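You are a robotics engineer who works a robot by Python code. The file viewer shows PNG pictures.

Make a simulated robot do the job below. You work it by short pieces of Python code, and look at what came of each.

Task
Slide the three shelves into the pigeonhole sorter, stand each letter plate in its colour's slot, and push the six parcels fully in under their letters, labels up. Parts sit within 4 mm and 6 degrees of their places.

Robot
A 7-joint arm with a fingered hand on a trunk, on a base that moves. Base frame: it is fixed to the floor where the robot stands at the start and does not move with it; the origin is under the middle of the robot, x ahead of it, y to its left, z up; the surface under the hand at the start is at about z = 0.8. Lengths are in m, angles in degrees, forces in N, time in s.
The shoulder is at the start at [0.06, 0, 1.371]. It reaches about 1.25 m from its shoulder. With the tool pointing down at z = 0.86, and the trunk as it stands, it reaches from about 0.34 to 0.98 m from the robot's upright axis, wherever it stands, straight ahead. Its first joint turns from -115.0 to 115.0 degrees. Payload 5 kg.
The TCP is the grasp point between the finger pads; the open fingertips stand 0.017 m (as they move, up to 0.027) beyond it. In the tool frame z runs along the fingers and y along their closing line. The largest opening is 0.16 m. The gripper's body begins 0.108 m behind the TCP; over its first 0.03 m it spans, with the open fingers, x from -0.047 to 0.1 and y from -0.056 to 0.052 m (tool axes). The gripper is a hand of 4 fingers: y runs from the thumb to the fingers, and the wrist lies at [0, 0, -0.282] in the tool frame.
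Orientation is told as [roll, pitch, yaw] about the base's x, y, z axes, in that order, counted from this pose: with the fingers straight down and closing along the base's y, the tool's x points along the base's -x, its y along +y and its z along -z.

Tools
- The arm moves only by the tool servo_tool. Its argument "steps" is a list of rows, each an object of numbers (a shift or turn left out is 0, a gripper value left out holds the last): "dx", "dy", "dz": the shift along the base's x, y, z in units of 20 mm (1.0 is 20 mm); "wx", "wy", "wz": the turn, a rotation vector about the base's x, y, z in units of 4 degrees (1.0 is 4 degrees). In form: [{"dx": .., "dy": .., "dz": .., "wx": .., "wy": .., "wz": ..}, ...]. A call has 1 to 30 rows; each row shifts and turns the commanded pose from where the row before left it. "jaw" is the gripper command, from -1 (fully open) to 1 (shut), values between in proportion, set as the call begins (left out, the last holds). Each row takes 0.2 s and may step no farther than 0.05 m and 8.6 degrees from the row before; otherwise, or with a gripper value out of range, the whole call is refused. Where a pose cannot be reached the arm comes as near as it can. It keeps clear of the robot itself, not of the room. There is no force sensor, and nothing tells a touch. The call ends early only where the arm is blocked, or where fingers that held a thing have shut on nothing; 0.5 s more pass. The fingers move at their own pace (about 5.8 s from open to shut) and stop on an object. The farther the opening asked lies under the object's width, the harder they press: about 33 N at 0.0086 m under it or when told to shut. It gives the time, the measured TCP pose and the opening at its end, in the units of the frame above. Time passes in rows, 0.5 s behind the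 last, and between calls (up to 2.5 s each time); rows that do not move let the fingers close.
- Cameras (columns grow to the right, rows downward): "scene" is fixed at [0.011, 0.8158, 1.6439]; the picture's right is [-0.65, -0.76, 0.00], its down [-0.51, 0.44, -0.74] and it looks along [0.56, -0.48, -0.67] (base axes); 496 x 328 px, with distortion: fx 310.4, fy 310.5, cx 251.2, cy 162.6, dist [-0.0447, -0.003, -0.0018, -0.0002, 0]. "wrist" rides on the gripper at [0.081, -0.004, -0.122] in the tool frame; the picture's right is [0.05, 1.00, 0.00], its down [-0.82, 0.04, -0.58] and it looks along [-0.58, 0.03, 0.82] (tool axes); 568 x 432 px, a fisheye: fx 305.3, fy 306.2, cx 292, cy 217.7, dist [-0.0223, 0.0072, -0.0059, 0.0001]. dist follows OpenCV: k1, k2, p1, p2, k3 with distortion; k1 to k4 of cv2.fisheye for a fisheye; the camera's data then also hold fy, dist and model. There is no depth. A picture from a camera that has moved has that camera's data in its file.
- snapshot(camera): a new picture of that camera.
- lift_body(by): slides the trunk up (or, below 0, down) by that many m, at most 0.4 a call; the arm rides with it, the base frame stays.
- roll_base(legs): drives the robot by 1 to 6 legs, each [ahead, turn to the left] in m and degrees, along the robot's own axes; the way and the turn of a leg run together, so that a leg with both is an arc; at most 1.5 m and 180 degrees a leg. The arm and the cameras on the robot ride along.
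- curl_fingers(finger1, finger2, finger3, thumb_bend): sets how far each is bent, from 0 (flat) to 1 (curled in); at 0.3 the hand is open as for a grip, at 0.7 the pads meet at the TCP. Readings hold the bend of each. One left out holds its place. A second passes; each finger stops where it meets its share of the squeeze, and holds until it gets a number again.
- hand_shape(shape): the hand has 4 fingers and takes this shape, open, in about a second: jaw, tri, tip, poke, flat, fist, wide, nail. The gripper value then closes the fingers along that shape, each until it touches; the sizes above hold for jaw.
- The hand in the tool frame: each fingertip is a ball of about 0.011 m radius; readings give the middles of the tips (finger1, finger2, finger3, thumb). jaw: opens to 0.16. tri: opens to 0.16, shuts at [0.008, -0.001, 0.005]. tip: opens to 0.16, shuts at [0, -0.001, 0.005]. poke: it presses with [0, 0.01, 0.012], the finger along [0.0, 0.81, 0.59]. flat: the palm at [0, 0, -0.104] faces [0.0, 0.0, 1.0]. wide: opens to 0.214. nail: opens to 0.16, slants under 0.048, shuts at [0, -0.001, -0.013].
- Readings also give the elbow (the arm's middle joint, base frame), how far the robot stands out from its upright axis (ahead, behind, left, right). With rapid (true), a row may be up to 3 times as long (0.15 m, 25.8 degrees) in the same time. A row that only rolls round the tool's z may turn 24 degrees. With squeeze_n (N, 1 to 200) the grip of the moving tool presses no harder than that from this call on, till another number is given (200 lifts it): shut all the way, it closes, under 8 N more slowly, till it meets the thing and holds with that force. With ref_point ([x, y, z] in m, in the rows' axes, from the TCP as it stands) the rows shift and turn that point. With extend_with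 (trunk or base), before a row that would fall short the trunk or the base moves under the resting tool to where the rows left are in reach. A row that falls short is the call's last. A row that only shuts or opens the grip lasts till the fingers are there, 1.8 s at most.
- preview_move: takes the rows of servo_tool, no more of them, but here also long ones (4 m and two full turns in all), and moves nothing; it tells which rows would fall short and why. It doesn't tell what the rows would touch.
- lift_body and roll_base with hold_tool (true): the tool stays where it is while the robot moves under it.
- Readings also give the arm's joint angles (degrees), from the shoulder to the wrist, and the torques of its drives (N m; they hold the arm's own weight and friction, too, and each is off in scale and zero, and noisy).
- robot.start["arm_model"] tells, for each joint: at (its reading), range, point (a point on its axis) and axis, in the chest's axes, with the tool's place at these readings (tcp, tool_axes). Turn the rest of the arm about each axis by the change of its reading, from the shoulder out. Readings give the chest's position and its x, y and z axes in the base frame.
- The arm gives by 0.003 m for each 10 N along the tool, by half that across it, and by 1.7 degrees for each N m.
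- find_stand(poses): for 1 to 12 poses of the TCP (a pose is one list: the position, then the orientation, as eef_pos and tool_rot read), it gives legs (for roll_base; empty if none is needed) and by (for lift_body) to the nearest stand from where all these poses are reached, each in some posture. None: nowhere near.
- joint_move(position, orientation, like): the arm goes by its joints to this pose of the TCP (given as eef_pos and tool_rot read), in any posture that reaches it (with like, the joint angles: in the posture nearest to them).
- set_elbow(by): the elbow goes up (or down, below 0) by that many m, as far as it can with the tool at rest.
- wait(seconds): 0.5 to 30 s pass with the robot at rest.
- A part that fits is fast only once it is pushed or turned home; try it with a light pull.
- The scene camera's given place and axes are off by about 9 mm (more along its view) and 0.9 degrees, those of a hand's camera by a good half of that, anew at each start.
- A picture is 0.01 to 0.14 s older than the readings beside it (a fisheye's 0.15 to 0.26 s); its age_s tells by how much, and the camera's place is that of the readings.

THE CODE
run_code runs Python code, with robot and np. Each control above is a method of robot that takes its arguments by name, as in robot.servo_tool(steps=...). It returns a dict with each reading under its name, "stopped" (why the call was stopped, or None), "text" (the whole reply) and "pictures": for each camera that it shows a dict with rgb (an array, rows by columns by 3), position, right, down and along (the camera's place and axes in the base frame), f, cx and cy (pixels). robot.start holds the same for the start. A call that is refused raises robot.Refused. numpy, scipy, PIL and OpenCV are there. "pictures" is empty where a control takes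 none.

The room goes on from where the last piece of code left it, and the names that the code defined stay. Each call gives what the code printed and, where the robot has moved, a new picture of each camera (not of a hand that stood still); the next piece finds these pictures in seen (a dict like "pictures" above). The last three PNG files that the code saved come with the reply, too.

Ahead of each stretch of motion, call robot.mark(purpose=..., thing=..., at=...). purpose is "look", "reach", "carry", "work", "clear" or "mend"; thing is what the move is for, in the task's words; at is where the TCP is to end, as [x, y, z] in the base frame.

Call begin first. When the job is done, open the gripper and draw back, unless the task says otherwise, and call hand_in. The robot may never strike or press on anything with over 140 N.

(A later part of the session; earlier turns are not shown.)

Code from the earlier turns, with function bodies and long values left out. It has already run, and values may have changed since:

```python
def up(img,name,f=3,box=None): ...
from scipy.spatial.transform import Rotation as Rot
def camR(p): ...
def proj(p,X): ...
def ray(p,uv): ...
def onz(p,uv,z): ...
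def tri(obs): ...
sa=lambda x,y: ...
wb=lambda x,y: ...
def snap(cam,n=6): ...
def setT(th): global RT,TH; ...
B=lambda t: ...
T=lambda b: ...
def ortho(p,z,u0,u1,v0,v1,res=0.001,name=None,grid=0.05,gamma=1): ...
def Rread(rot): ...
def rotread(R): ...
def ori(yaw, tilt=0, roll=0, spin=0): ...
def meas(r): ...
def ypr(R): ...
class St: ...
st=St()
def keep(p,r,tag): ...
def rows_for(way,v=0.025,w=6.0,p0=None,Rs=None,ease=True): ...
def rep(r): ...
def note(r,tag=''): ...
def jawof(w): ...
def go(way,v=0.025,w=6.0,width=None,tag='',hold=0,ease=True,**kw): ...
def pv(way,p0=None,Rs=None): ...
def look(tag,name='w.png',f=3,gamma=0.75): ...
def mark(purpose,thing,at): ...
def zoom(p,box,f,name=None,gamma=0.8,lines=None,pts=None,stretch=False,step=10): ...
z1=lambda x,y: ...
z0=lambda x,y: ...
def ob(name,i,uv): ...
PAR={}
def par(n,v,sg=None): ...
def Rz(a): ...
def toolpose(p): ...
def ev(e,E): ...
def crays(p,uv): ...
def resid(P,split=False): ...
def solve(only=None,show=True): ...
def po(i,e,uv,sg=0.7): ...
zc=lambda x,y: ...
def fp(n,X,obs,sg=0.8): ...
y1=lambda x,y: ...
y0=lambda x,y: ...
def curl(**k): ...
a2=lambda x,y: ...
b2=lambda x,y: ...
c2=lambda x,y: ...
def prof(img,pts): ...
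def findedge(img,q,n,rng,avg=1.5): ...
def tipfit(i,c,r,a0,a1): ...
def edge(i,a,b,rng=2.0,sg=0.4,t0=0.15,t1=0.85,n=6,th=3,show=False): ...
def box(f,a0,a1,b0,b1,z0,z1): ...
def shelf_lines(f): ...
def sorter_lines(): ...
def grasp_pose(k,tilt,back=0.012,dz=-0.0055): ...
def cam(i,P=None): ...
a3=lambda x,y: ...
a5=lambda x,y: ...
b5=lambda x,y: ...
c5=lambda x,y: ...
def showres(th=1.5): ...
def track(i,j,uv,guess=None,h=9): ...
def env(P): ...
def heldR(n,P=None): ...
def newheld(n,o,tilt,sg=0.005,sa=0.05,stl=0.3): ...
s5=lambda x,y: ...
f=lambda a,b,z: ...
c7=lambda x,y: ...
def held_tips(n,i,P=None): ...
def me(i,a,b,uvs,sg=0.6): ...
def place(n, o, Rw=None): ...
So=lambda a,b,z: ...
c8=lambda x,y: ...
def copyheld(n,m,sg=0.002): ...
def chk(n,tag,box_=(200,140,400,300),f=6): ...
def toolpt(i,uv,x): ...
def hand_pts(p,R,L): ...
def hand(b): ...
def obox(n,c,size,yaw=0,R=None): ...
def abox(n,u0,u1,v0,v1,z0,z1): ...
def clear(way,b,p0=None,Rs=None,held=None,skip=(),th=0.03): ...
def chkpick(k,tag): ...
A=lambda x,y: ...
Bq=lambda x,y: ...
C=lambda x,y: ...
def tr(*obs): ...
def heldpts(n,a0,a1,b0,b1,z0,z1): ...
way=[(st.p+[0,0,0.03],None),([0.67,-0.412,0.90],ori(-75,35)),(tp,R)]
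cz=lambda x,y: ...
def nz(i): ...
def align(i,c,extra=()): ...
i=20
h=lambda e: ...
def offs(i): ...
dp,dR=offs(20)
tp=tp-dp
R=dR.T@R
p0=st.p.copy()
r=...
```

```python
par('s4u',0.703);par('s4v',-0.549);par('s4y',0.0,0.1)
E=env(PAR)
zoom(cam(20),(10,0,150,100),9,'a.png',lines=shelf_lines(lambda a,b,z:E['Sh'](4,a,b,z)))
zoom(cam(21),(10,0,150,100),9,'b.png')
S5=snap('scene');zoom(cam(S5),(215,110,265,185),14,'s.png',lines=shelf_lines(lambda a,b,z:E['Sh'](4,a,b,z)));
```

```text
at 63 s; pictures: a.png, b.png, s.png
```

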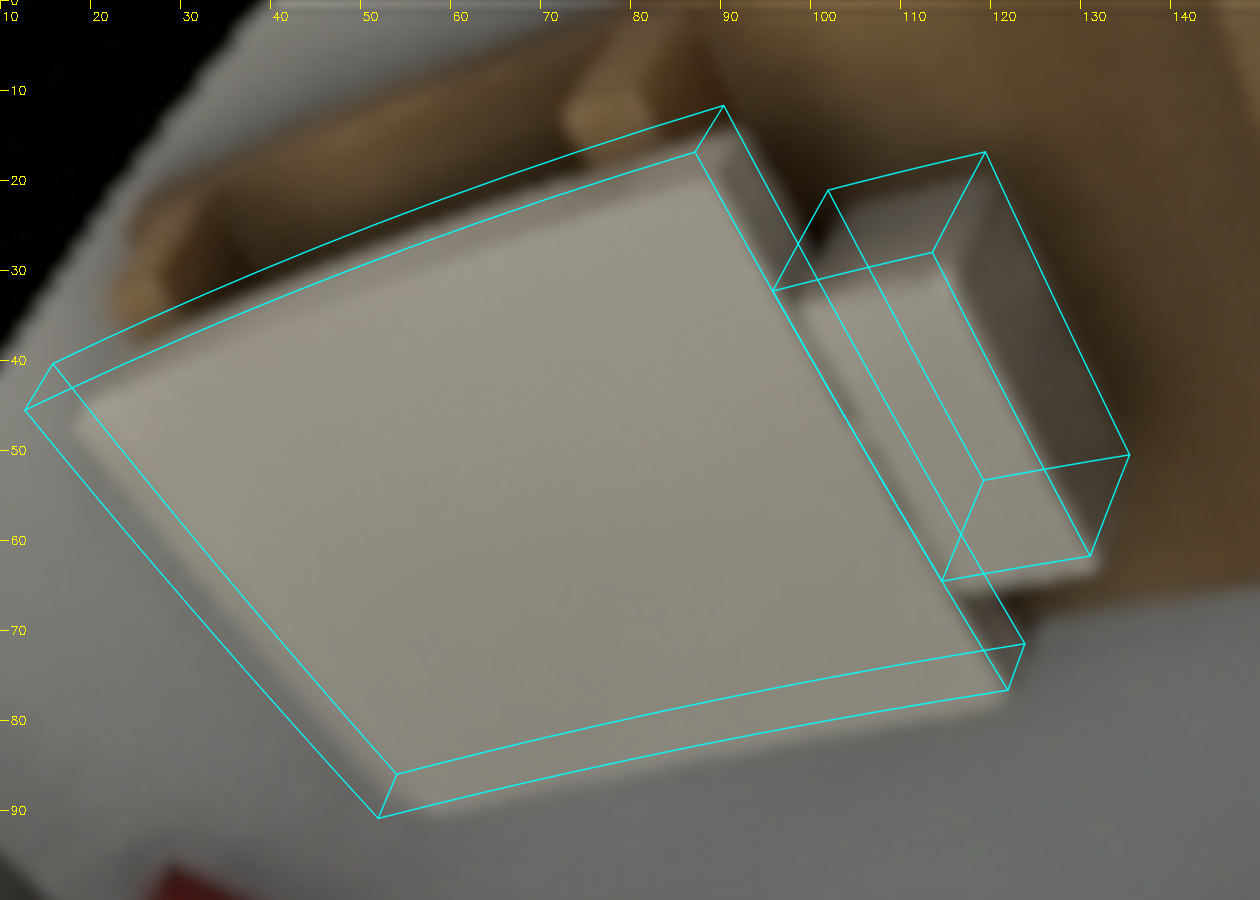

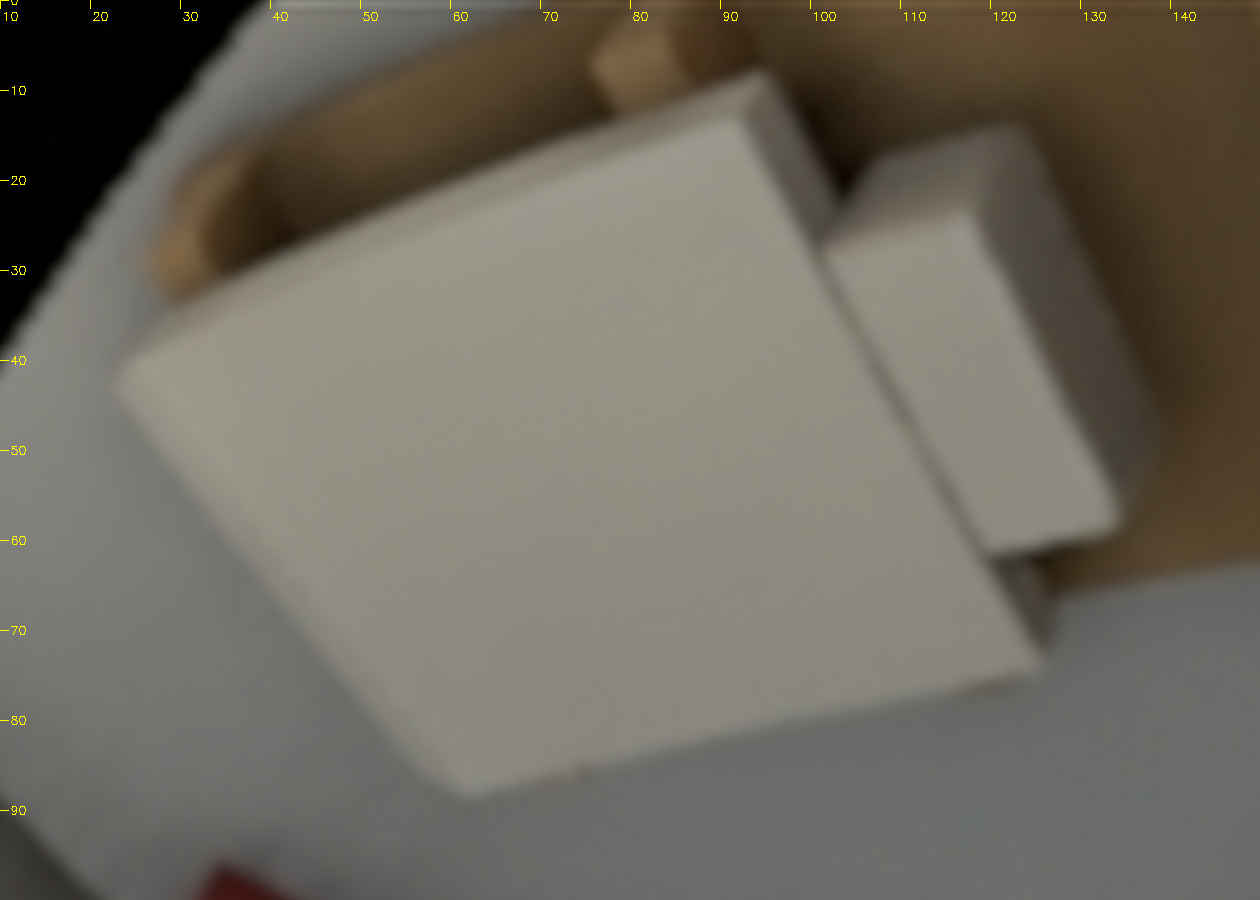

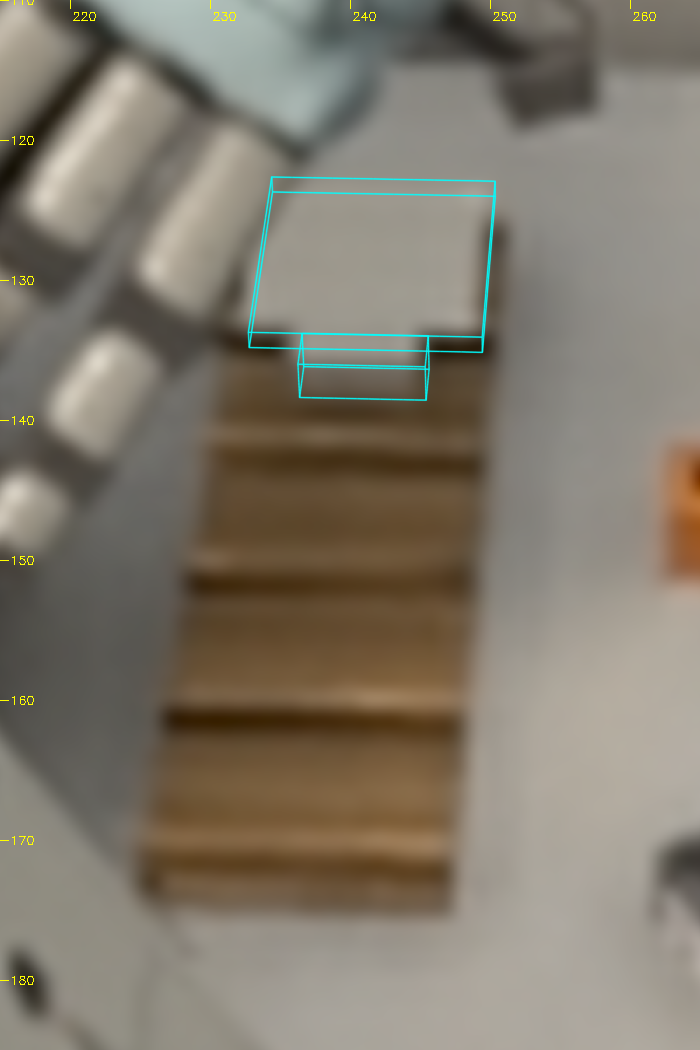

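```python
zz=lambda x,y:np.array([10+x/9,y/9])
for e,a,b in [('0,-sw,0',(712,174),(738,112)),('0,sw,0',(1022,705),(1050,672)),('-tl,-tw,0',(948,274),(968,214)),('-tl,tw,0',(1104,572),(1126,527)),('0,tw,0',(957,596),(982,558))]:
    po(20,'Sh(4,%s)'%e,zz(*a));po(21,'Sh(4,%s)'%e,zz(*b))
align(21,0);align(22,0)
solve(lambda k:k[:2]=='s4' or nz(20)(k) or nz(21)(k),show=False)
for i in(20,21): edge(i,'Sh(4,0,sw,0)','Sh(4,sl,sw,0)');edge(i,'Sh(4,0,-sw,-sth)','Sh(4,sl,-sw,-sth)')
solve(lambda k:k[:2]=='s4' or nz(20)(k) or nz(21)(k) or nz(22)(k))
abox('tab2',.797,.816,-.421,-.381,.936,.95);abox('rack',.655,.752,-.64,-.31,.79,.806)
for k,v in enumerate([-.321,-.381,-.442,-.502,-.562,-.622]): abox('rail%d'%k,.655,.752,v-.004,v+.004,.8,.818)
obox('red2',[.775,-.675,.825],[.06,.014,.055],20)
g,R=grasp_pose(4,18,0.0115,-0.003);print(g,ypr(R))
way=[(st.p+[-0.045,0,0.003],None),([0.70,-0.47,0.93],ori(-35,28)),(g+[-0.012,0.005,0.055],R),(g+[0,0,0.02],R),(g+[0,0,0.01],R)]
clear(way+[(g,R)],[.3,.53,1,.58])
mark('clear','second shelf',way[0][0])
r=go([(st.p+[-0.005,0,0],None)])
r=curl(finger1=0.3,finger2=0.52,thumb_bend=0.58)
r=go(way[:1],v=0.02)
mark('reach','third shelf',g)
r=curl(finger2=0.575)
r=go(way[1:],v=0.02,hold=2);print(r['fingertips'],r['bend'])
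chkpick(4,'over tab 3')
```

```text
So(0,-W,z1) So(0,W,z1) [1.1 0.9 1.1 1.4 1.2 1.3]
So(0,0*pit-0.025,z2) So(0,0*pit+0.03,z2) [1.4 1.1 0.9 0.7 0.6 1.4]
So(0,0*pit+pit/2-wt/2,zg) So(0,0*pit+pit/2-wt/2,z3) [-1.3 -1.3 -1.3 -1.7 -1.8 -1.5]
So(0,0*pit-pit/2+wt/2,zg) So(0,0*pit-pit/2+wt/2,z3) [-1.5 -1.8 -2.1 -2.2 -2.3 -2.5]
So(0,-W,z1) So(0,W,z1) [0.1 0.1 0.2 0.5 0.4 0.6]
So(0,0*pit-0.025,z2) So(0,0*pit+0.03,z2) [ 0.3  0.  -0.3  0.6  0.5  0.3]
So(0,0*pit+pit/2-wt/2,zg) So(0,0*pit+pit/2-wt/2,z3) [ 0.8 -2.6 -0.8 -1. ]
So(0,0*pit-pit/2+wt/2,zg) So(0,0*pit-pit/2+wt/2,z3) [-1.4 -0.8 -2.  -2.6  0.   0.7]
rms 0.66 s4u 0.7060±0.4; s4v -0.5487±0.4; s4y -0.0022±4.3
[ 0.7071 -0.5357  0.8256] [-90.1247  18.       0.    ]
clear: sorter-f2.3.0 -1@0%, table-f1.3.0 1@100%, rack-th.3.0 2@100%, tab1-f1.3.0 3@0%, tab2-f2.3.0 4@0%, rail4-th.3.0 9@100%, slots-f3.2.0 9@0%, rail3-th.2.5 18@100%
t 63.8 stop None | p [ 0.7965 -0.4107  0.9522] ypr [-1.5 38.   1.5] | err mm [-0.1  0.3 -0.6] deg [ 0.3  0.1 -0.1] | w 0.123 q [-17.9, 61.0, -5.1, 94.6, -66.6, -24.4, -46.0]
t 65.1 stop None | p [ 0.7969 -0.4067  0.9531] ypr [-1.2 38.1  1.4] | err mm [0.2 4.3 0.3] deg [0.2 0.1 0.3] | w 0.125 q [-18.0, 61.0, -5.0, 94.7, -66.7, -24.7, -46.2]
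  tips [[0.0297, 0.0912, 0.0057], [0.0004, 0.0508, 0.0104], [-0.0292, -0.0248, -0.0524], [-0.0008, -0.0448, 0.0057]] bend [0.29, 0.5, 1.0, 0.56]
t 66.5 stop None | p [ 0.7557 -0.4107  0.9565] ypr [-1.6 38.2  1.4] | err mm [-1.   0.2  0.7] deg [ 0.2 -0.  -0.1] | w 0.119 q [-17.8, 59.0, -7.2, 100.3, -61.9, -28.1, -51.9]
t 67.4 stop None | p [ 0.7559 -0.4107  0.9564] ypr [-1.5 38.1  1.5] | err mm [-0.8  0.3  0.6] deg [ 0.3  0.  -0.1] | w 0.1187 q [-17.8, 59.0, -7.2, 100.3, -62.0, -28.1, -51.8]
  tips [[0.0297, 0.0912, 0.0057], [-0.0002, 0.0365, 0.0077], [-0.0292, -0.0248, -0.0524], [0.0008, -0.0388, 0.0033]] bend [0.29, 0.57, 1.0, 0.57]
t 71.7 stop None | p [ 0.7072 -0.5374  0.8333] ypr [-90.2  18.1   0. ] | err mm [ 0.2 -1.7 -2.3] deg [-0.1  0.  -0.1] | w 0.1188 q [-21.4, 74.9, -10.4, 72.6, -14.2, 25.2, -14.3]
[[0.0297, 0.0912, 0.0057], [-0.0002, 0.0365, 0.0077], [-0.0292, -0.0248, -0.0524], [0.0008, -0.0388, 0.0033]] [0.29, 0.57, 1.0, 0.57]
pic 23 over tab 3
[array([ 0.0925,  0.0384, -0.0045]), array([0.0377, 0.0095, 0.003 ]), array([-0.0235,  0.0008,  0.0692]), array([-0.0376,  0.0121,  0.0069])]
at 72 s; pictures: scene, wrist, a.png
```

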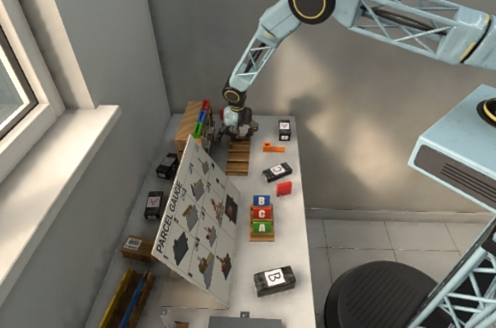

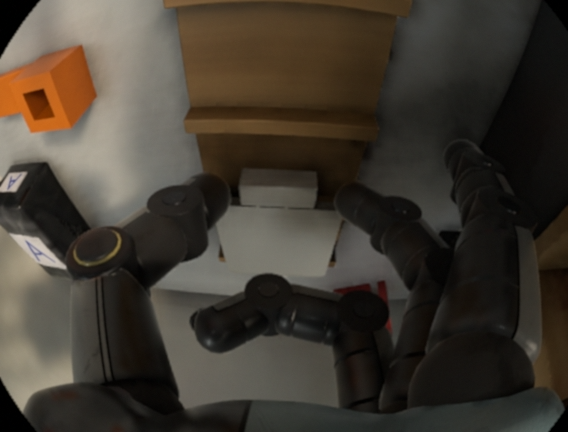

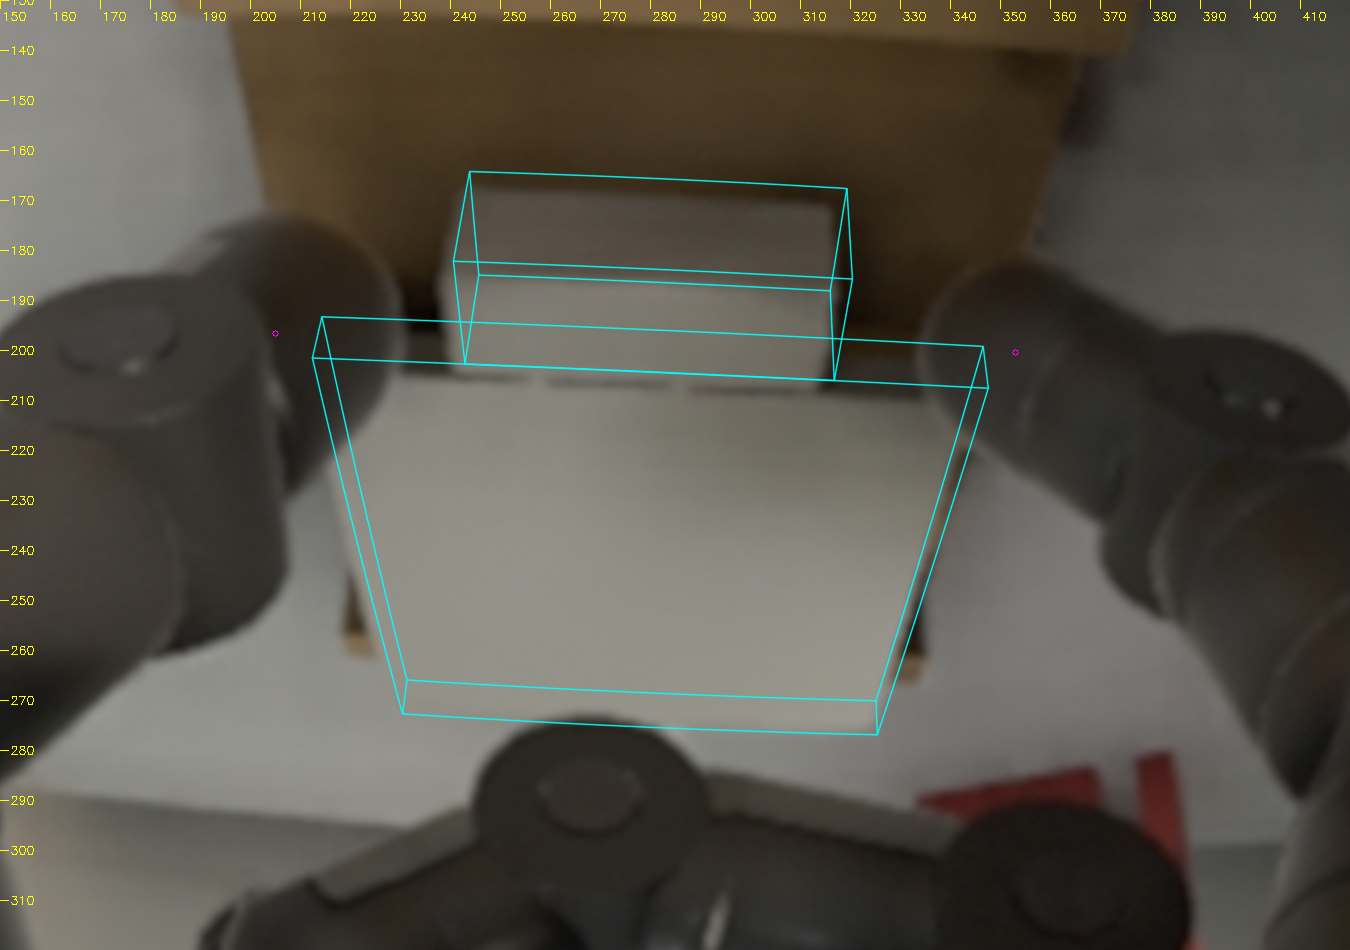

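```python
zz=lambda x,y:np.array([150+x/5,130+y/5])
for e,uv in [('-tl,-tw,-th',(452,190)),('-tl,tw,-th',(832,206)),('-tl,-tw,0',(438,280)),('0,-tw,0',(452,378)),('0,tw,0',(816,394))]: po(23,'Sh(4,%s)'%e,zz(*uv))
po(23,"Pt('oh')",(38.5,104))
solve(lambda k:k[:2]=='s4' or nz(20)(k) or nz(21)(k) or nz(23)(k));print([round(PAR['n23'+k]*1000,1) for k in['x','y','z','rx','ry','rz']])
g,R=grasp_pose(4,18,0.0112,-0.003);dp,dR=offs(23);print(g,dp)
tgt=g-dp*[1,1,0.7]
r=go([(tgt,R)],v=0.006)
r=curl(finger2=0.78,thumb_bend=0.65)
r=robot.wait(seconds=0.6);note(r);print(r['fingertips'],r['bend'])
chkpick(4,'gripped shelf 3')
```

```text
rms 0.69 s4u 0.7054±0.3; s4v -0.5494±0.3; s4y 0.0012±4.1
[np.float64(0.8), np.float64(1.2), np.float64(-0.4), np.float64(0.6), np.float64(0.7), np.float64(0.8)]
[ 0.7064 -0.5366  0.8256] [ 0.001   0.0004 -0.0019]
t 72.8 stop None | p [ 0.7056 -0.5358  0.8266] ypr [-90.2  18.   -0.2] | err mm [ 0.2  1.2 -0.3] deg [ 0.   0.2 -0.2] | w 0.1185 q [-21.4, 75.6, -10.5, 72.2, -14.3, 25.0, -14.2]
t 73.7 stop None | p [ 0.7063 -0.5361  0.8278] ypr [-90.2  18.   -0.3] | err mm [0.9 0.9 0.9] deg [ 0.   0.3 -0.3] | w 0.1072 q [-21.5, 75.5, -10.5, 72.1, -14.3, 25.3, -14.2]
  tips [[0.0297, 0.0912, 0.0057], [0.0001, 0.0306, 0.0064], [-0.0292, -0.0248, -0.0524], [0.0005, -0.0266, 0.0052]] bend [0.3, 0.6, 1.0, 0.64]
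t 74.3 stop None | p [ 0.7063 -0.5361  0.8278] ypr [-90.2  18.   -0.3] | err mm [0.9 0.9 0.9] deg [ 0.   0.3 -0.3] | w 0.107 q [-21.5, 75.5, -10.5, 72.1, -14.3, 25.4, -14.2]
[[0.0297, 0.0912, 0.0057], [0.0001, 0.0306, 0.0064], [-0.0292, -0.0248, -0.0524], [0.0005, -0.0266, 0.0052]] [0.3, 0.6, 1.0, 0.64]
pic 24 gripped shelf 3
[array([ 0.0923,  0.0401, -0.011 ]), array([ 0.0316,  0.012 , -0.0021]), array([-0.0235,  0.0025,  0.0631]), array([-0.0256,  0.0129, -0.0008])]
at 74 s; pictures: scene, wrist, a.png
```

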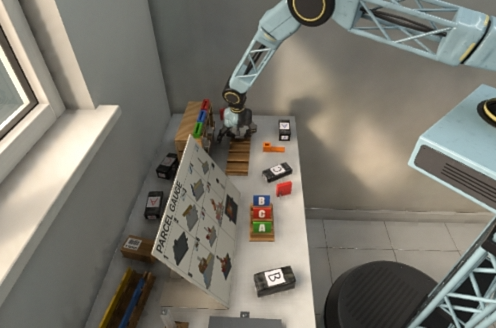

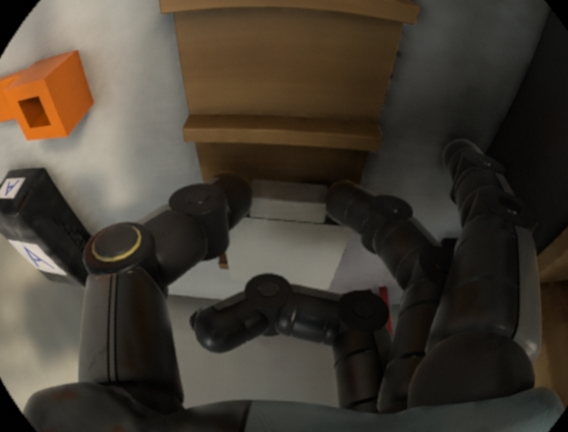

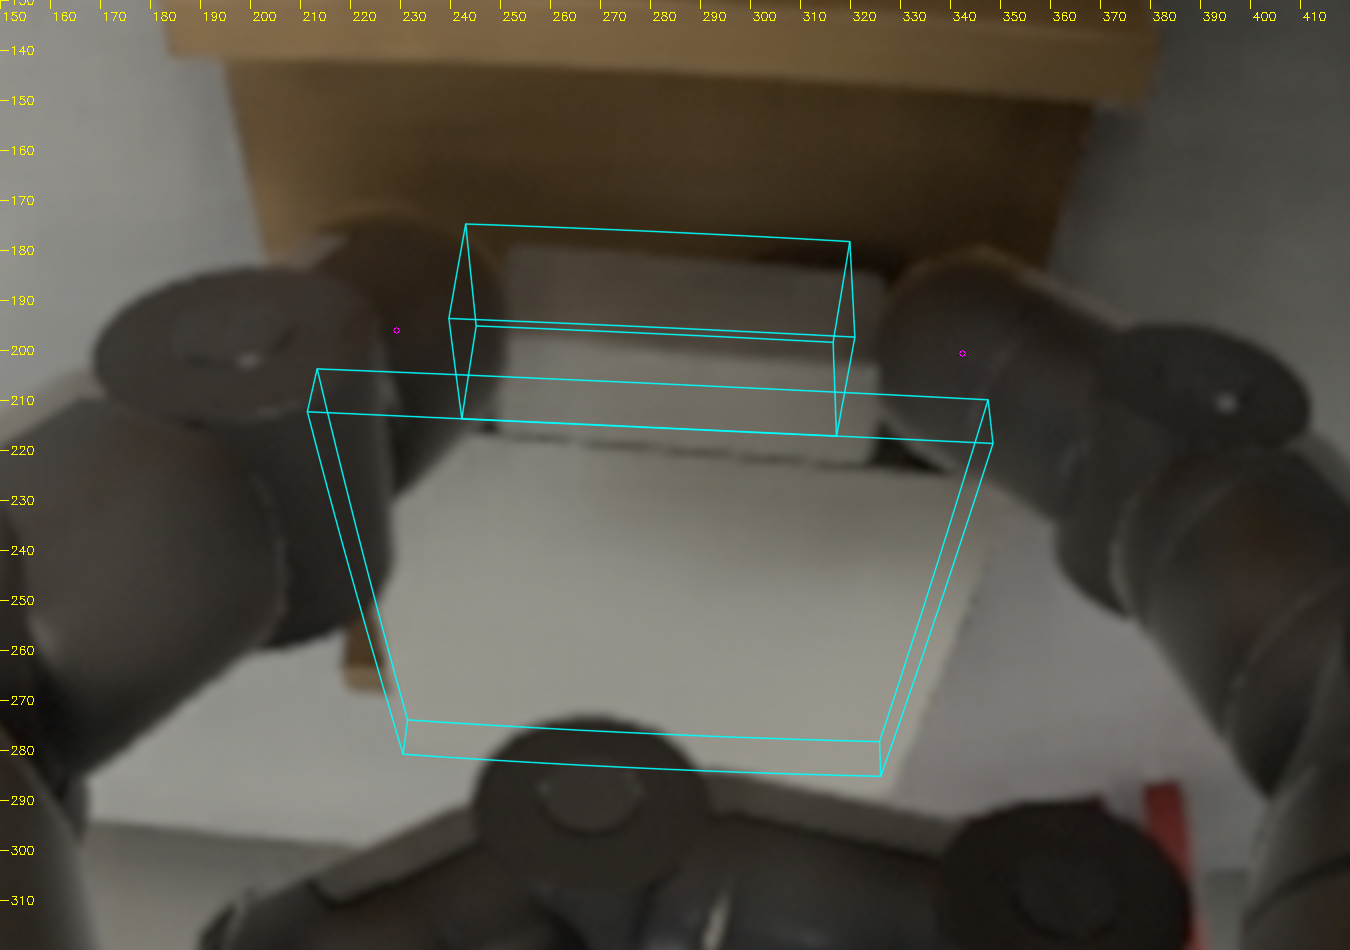

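```python
newheld('H5',np.array([0,0.003,0.006])+ori(0,22).T@[0.013,0,0.003],22,sg=0.002,sa=0.2)
tp,R=place('H5',So(-PAR['sl']-0.016,-PAR['pit'],PAR['zg']+0.003));print(tp,ypr(R))
way=[(st.p+[0,0,0.03],None),([0.675,-0.515,0.905],ori(-80,20)),([0.672,-0.495,0.94],ori(-25,22)),(tp,R)]
d=clear(way,[.3,.6,1,.64],held=heldpts('H5',0,.086,-.037,.037,-.006,0))
mark('carry','third shelf',tp)
r=go(way,v=0.016,w=5,hold=3);print(r['fingertips'],r['bend'])
chk('H5','shelf 3 at groove',(200,160,370,320),8)
```

```text
[ 0.6994 -0.4845  0.952 ] [ 0.0589 22.     -0.    ]
clear: rail5-held 2@0%, rack-f2.3.0 2@0%, table-f1.3.0 2@0%, rail4-held 6@0%, sorter-f1.3.0 9@0%, rail3-th.2.5 20@0%, tab2-held 23@100%
t 79.7 stop None | p [ 0.6979 -0.4842  0.9497] ypr [ 0.1 22.2  0.1] | err mm [-1.6  0.3 -2.3] deg [ 0.1 -0.2  0.1] | w 0.1076 q [17.6, 66.0, 36.8, 93.1, -56.8, 19.0, -88.6]
[[0.0305, 0.0909, 0.0066], [0.0004, 0.0302, 0.0056], [-0.0292, -0.0248, -0.0524], [-0.0002, -0.0276, 0.0059]] [0.3, 0.6, 1.0, 0.64]
pic 25 shelf 3 at groove
[array([ 0.7994, -0.5171,  0.9447]), array([ 0.7992, -0.4431,  0.9448])]
at 80 s; pictures: scene, wrist, a.png, b.png
```

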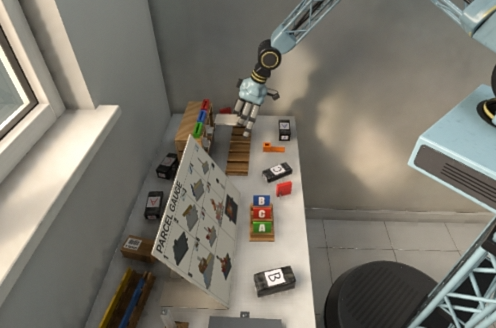

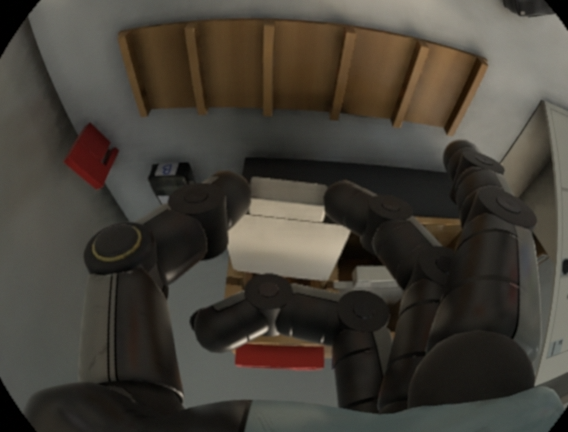

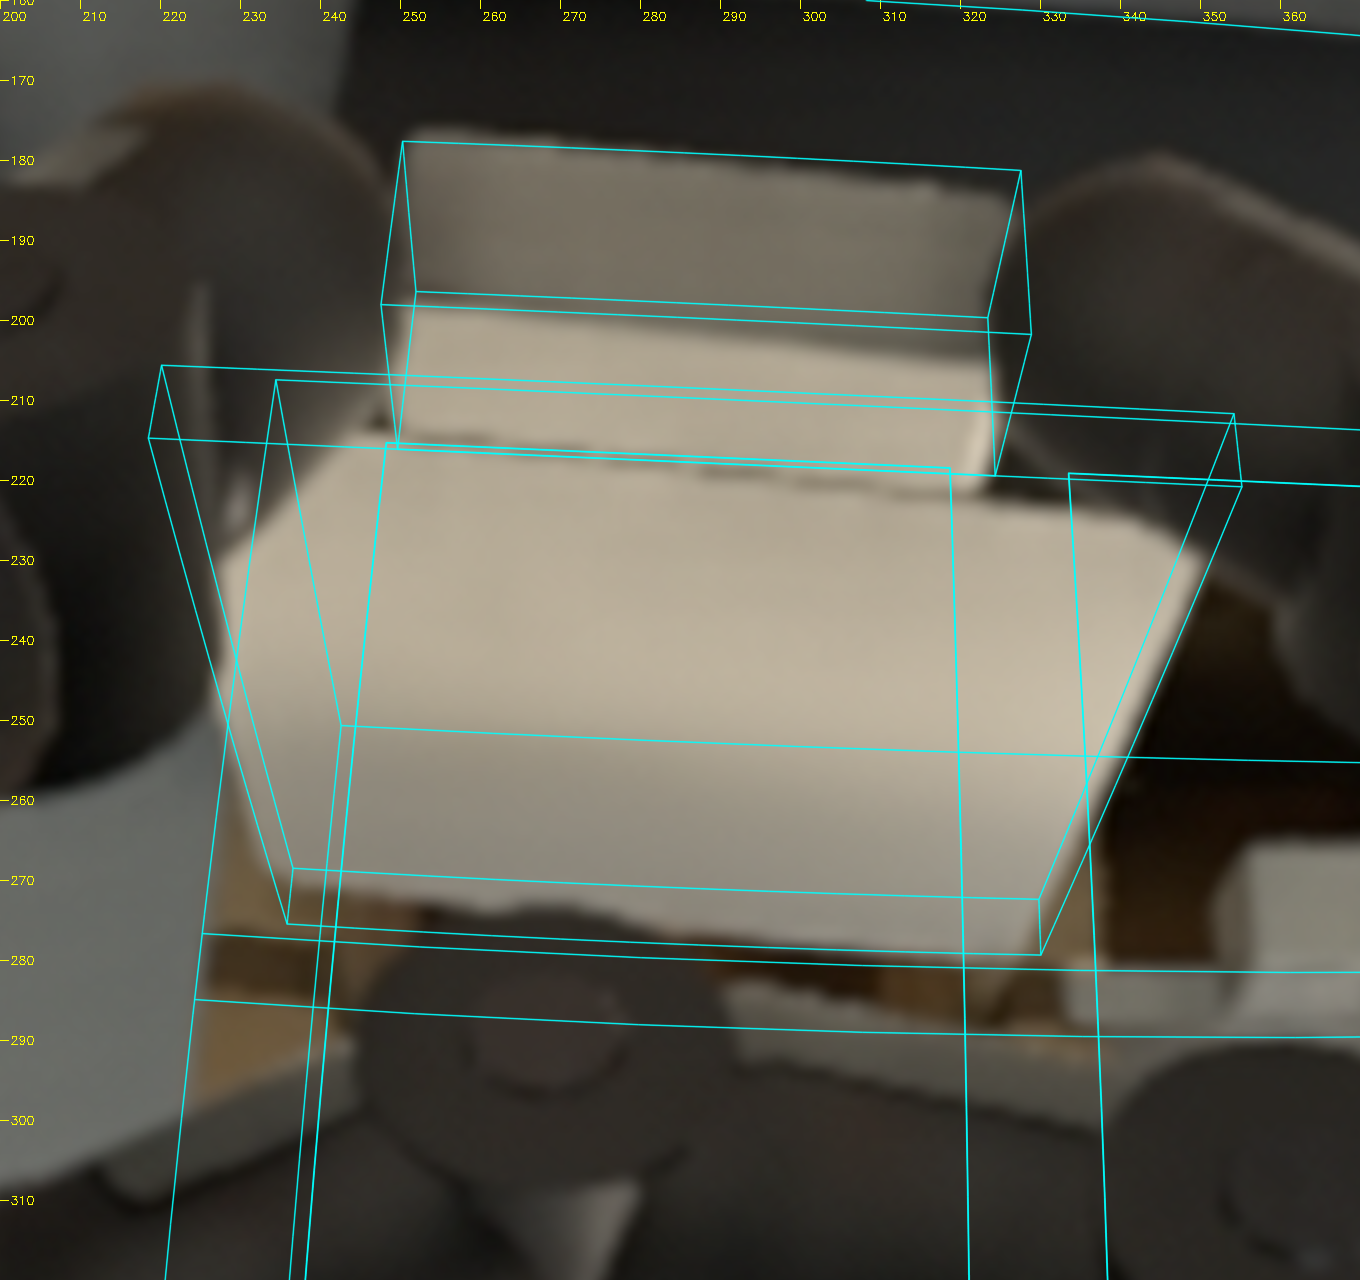

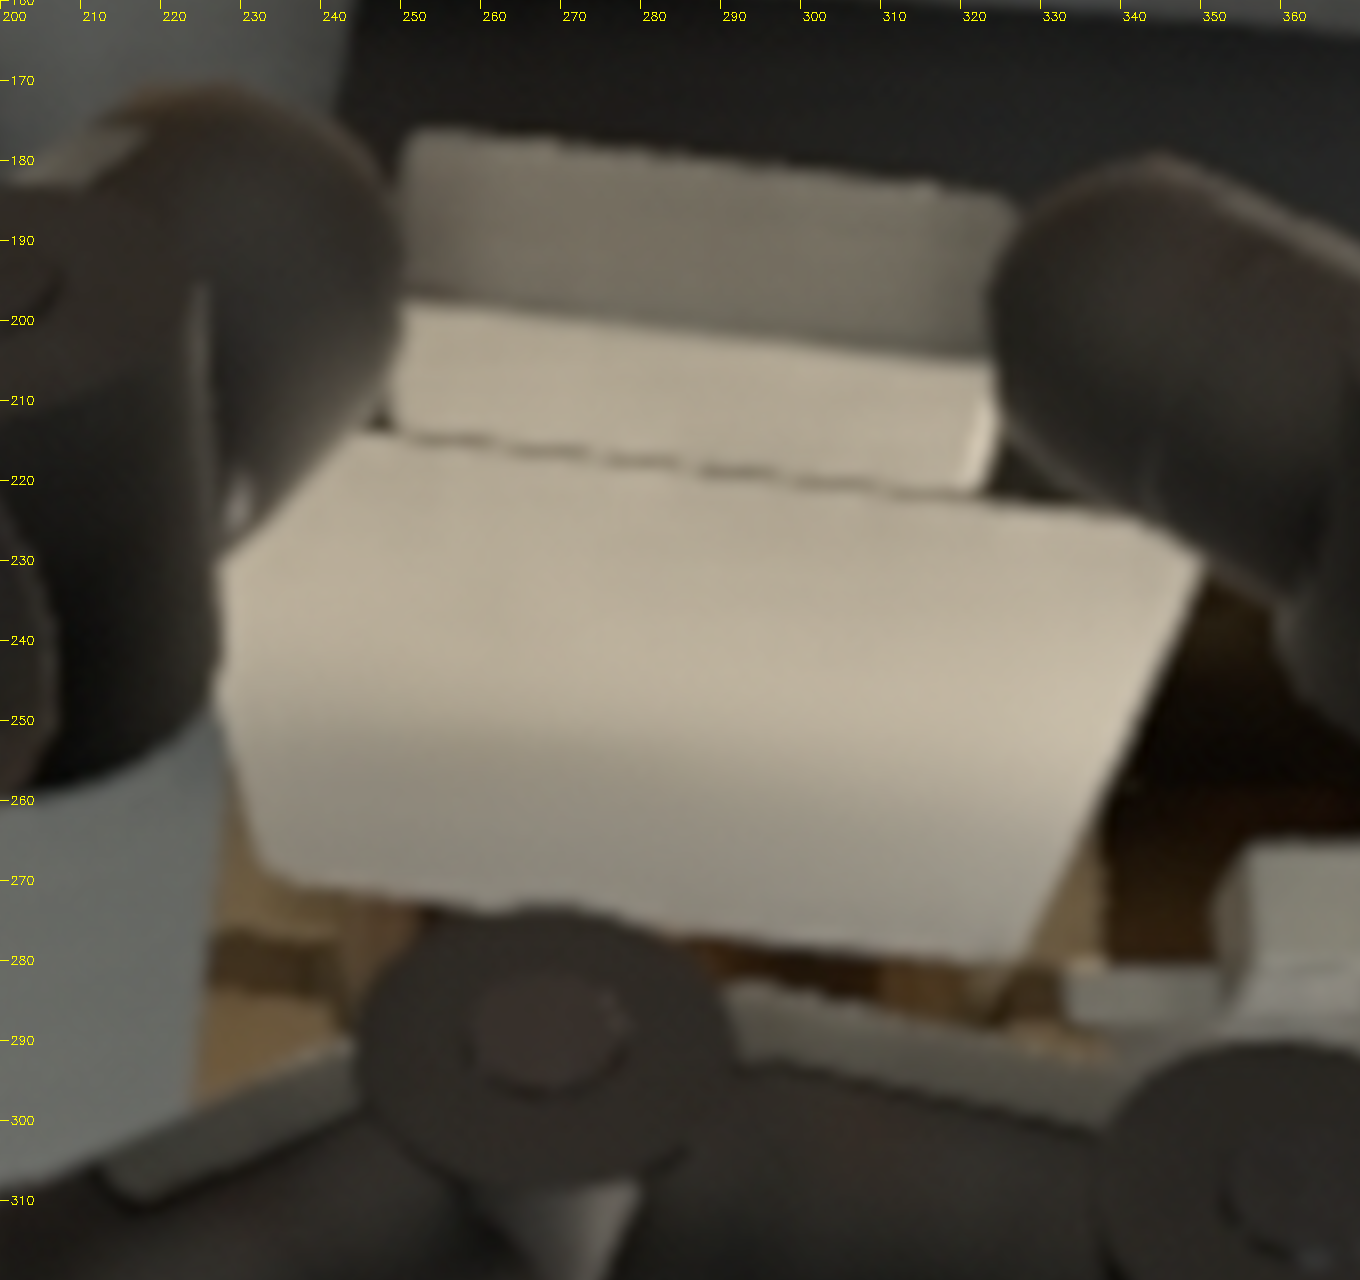

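```python
cz=lambda x,y:np.array([200+x/8,160+y/8])
i=25;h=lambda e:"Hd('H5',25,%s)"%e
me(i,h('-tl,-tw,0'),h('-tl,tw,0'),[cz(420,300),cz(980,362)]);me(i,h('-tl,-tw,-th'),h('-tl,tw,-th'),[cz(430,127),cz(980,192)])
me(i,h('sl-0.002,-tw,-0.001'),h('sl-0.002,tw,-0.001'),[cz(320,886),cz(460,906),cz(720,937),cz(960,960)],0.4);me(i,h('0,sw,0'),h('sl,sw,0'),[cz(1198,585),cz(1040,922)],0.4);me(i,h('0,-sw,0'),h('sl,-sw,0'),[cz(218,720),cz(252,850)],0.5)
me(i,h('0,-sw,0'),h('0,sw,0'),[cz(440,438),cz(1100,517)])
po(i,h('0,-tw,0'),cz(388,431),1);po(i,h('0,tw,0'),cz(982,500),1)
for e,uv in [('So(0,-W,zg-gh/2)',(210,930)),('So(0,-W,zg+gh/2)',(204,990))]: po(i,e,cz(*uv),0.5)
for a,b,t0,t1 in [('So(sl_u0,-pit-sl_w,z4)','So(sl_u0,-pit-sl_w,z5)',.2,.8),('So(sl_u0,-pit+sl_w,z4)','So(sl_u0,-pit+sl_w,z5)',.2,.8),('So(sl_u0,-pit-sl_w,z4)','So(sl_u0,-pit+sl_w,z4)',.2,.8),('So(0,-pit/2+wt/2,z2)','So(0,-pit/2+wt/2,zg)',.8,.88)]: edge(i,a,b,t0=t0,t1=t1,rng=3,show=True)
solve(lambda k:k[:2]=='H5' or nz(i)(k));print(held_tips('H5',i))
dp,dR=offs(i);print(dp,Rot.from_matrix(dR).as_rotvec(degrees=True))
tp,R=place('H5',So(-PAR['sl']-0.001,-PAR['pit'],PAR['zg']+0.003));print(tp,ypr(R))
tp=tp-dp;R=dR.T@R
r=go([(tp-[0.005,0,0],R),(tp,R)],v=0.005,w=3,hold=1);print(T(r['elbow']))
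chk('H5','shelf 3 at mouth',(200,210,370,320),8)
```

```text
So(sl_u0,-pit-sl_w,z4) So(sl_u0,-pit-sl_w,z5) [-0.9 -0.8 -1.  -1.1 -1.  -1. ]
So(sl_u0,-pit+sl_w,z4) So(sl_u0,-pit+sl_w,z5) [-0.8 -0.9 -0.9 -0.9 -0.8 -0.8]
So(sl_u0,-pit-sl_w,z4) So(sl_u0,-pit+sl_w,z4) [-0.3 -0.7 -0.5 -0.3 -0.3 -0.3]
So(0,-pit/2+wt/2,z2) So(0,-pit/2+wt/2,zg) [-1.6 -1.4 -1.3 -1.1 -1.  -0.9]
rms 0.68 H5x -0.0139±0.5; H5y 0.0020±0.3; H5z 0.0084±0.7; H5t 0.3856±3.5; H5w -0.0203±5.1; H5r 0.0706±5.6
[array([-0.0149,  0.0276, -0.0047]), array([-0.0131, -0.03  , -0.0007])]
[-0.001   0.0003 -0.0017] [ 0.0504 -0.2226  0.1096]
[ 0.7137 -0.4837  0.9521] [ 1.2269 22.0111 -4.0417]
t 81.1 stop None | p [ 0.714  -0.4829  0.9517] ypr [ 1.  21.9 -3.8] | err mm [-0.6  1.  -2.2] deg [ 0.3 -0.1 -0.2] | w 0.1076 q [12.4, 63.9, 31.8, 92.7, -59.2, 16.7, -84.2]
[ 0.3002 -0.431   1.5573]
pic 26 shelf 3 at mouth
[array([ 0.816 , -0.5177,  0.9463]), array([ 0.8161, -0.4437,  0.9466])]
at 81 s; pictures: scene, wrist, a.png, b.png
```

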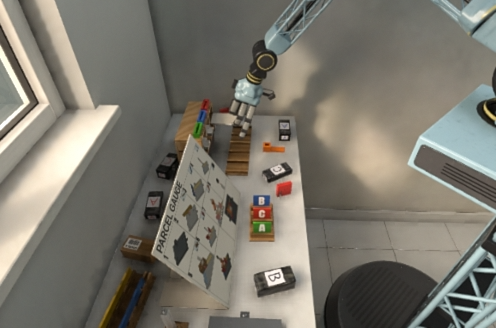

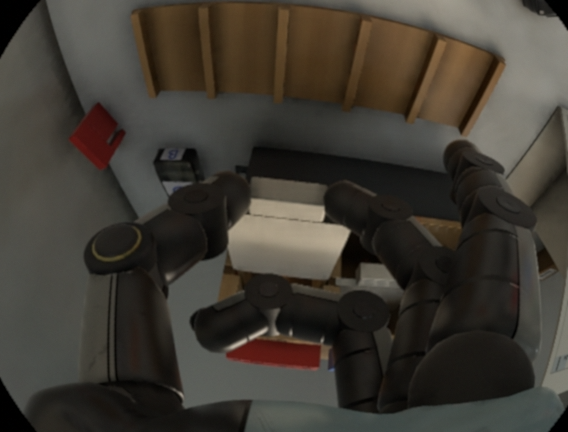

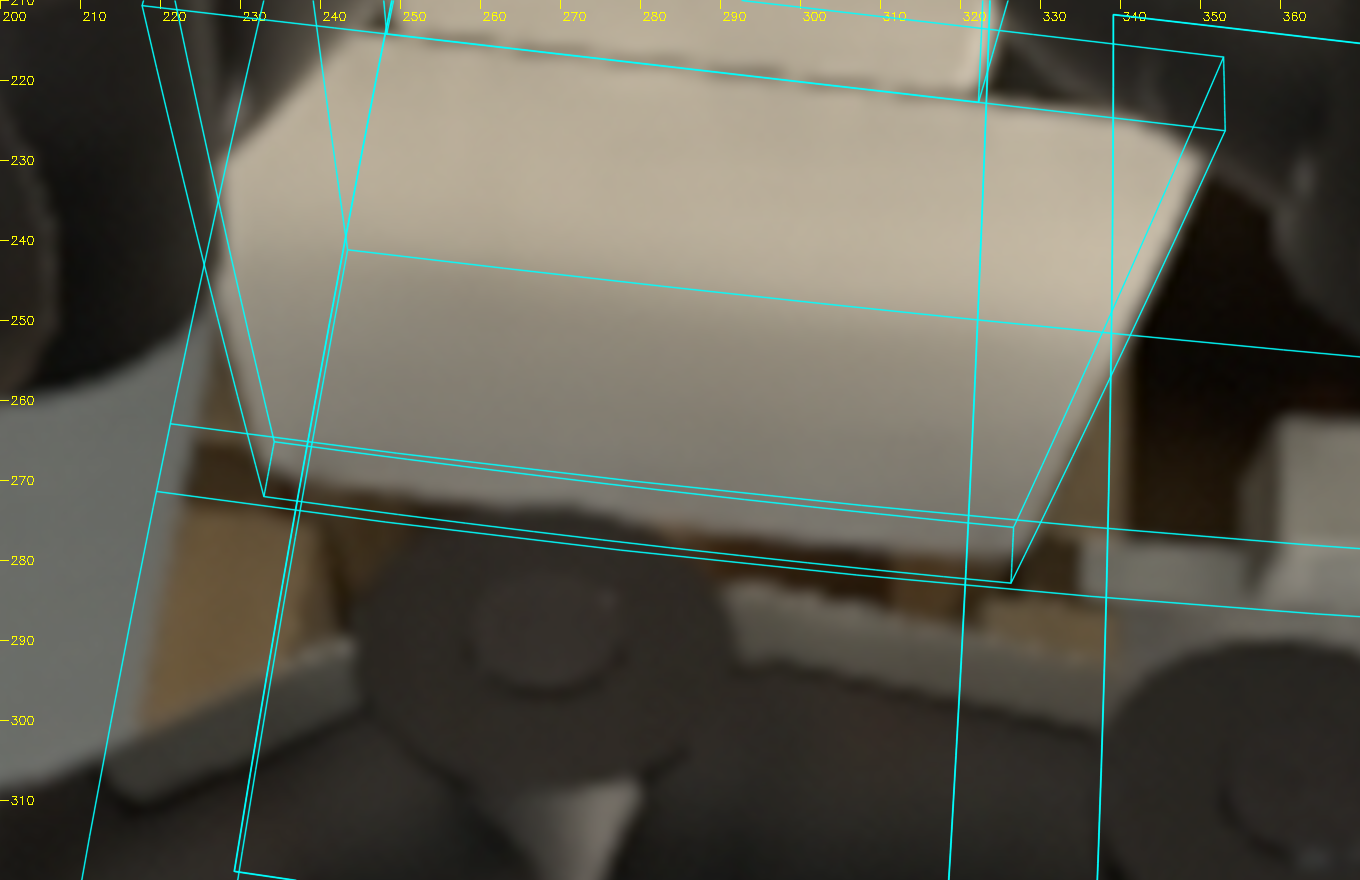

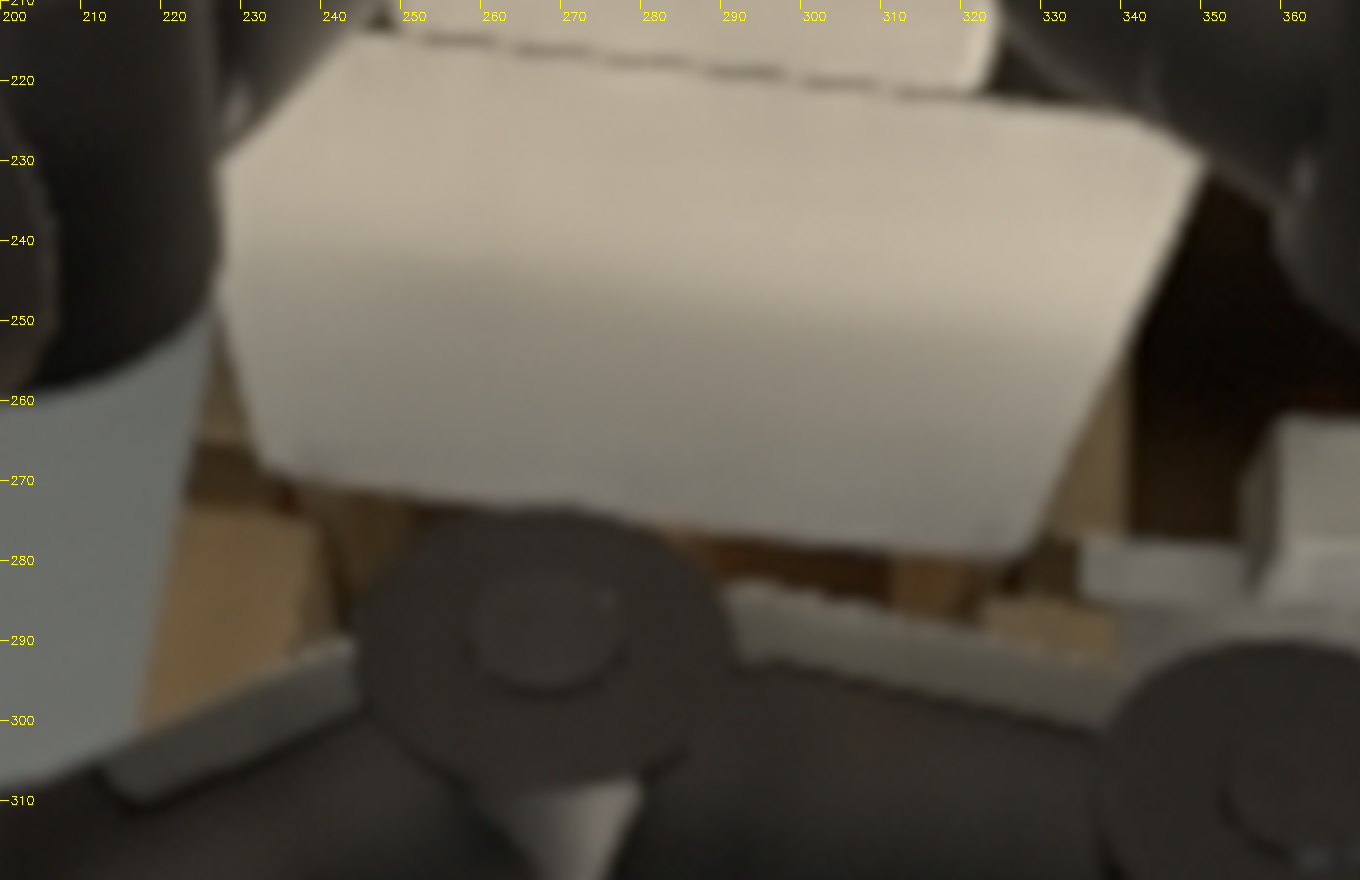

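```python
p0=st.p+[0,0.0007,0.0012];Rr=st.R.copy();pin=np.array([0,0.001,0.0058])
R2=Rr@Rot.from_euler('y',-15,degrees=True).as_matrix();sh=Rr@pin-R2@pin;print(ypr(R2),sh)
way=[(p0+[0.03,0,0],Rr),(p0+[0.07,0,0]+sh,R2),(p0+[0.090,0,0]+sh,R2)]
clear(way[:2]+[(p0+[0.084,0,0]+sh,R2)],[.3,.6,1,.64])
mark('work','third shelf',way[-1][0])
r=go([(p0+[0.002,0,0],None),(p0+[0.018,0,0],None)],v=0.005)
if abs(meas(r)[0][0]-st.p[0])<0.0035:
    r=go(way,v=0.007,w=2.5,hold=1)
print(r['fingertips'],r['joint torques'])
copyheld('H6','H5');PAR['H6t']+=np.radians(15);o=pin+heldR('H6')@heldR('H5').T@(np.array([PAR['H5'+k] for k in'xyz'])-pin)
for k,x in zip('xyz',o):PAR['H6'+k]=x
chk('H6','shelf 3 home',(170,100,500,320),4)
```

```text
[ 1.1332 36.7869 -4.0875] [-0.0013 -0.0001 -0.0007]
clear: sorter-th.3.0 2@100%, tab2-f2.2.0 10@100%, slots-f3.2.0 12@100%
t 82.5 stop None | p [ 0.7299 -0.4826  0.9538] ypr [ 1.  21.9 -3.8] | err mm [-2.8  0.6 -1.3] deg [ 0.3 -0.1 -0.2] | w 0.1076 q [11.8, 65.0, 32.9, 90.4, -58.4, 18.4, -85.0]
t 85.3 stop None | p [ 0.7958 -0.4841  0.9525] ypr [ 0.7 36.3 -3.8] | err mm [-7.6 -0.8 -1.8] deg [ 0.3  0.5 -0.4] | w 0.1078 q [8.0, 67.1, 27.4, 87.7, -61.6, 0.3, -79.8]
[[0.0305, 0.0909, 0.0066], [0.0004, 0.0302, 0.0056], [-0.0292, -0.0248, -0.0524], [-0.0002, -0.0276, 0.0059]] [-4.33, -64.12, 15.81, -16.57, -0.48, -4.28, 0.09]
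pic 27 shelf 3 home
[array([ 0.8985, -0.5196,  0.9462]), array([ 0.8991, -0.4456,  0.9465])]
at 85 s; pictures: scene, wrist, a.png, b.png
```

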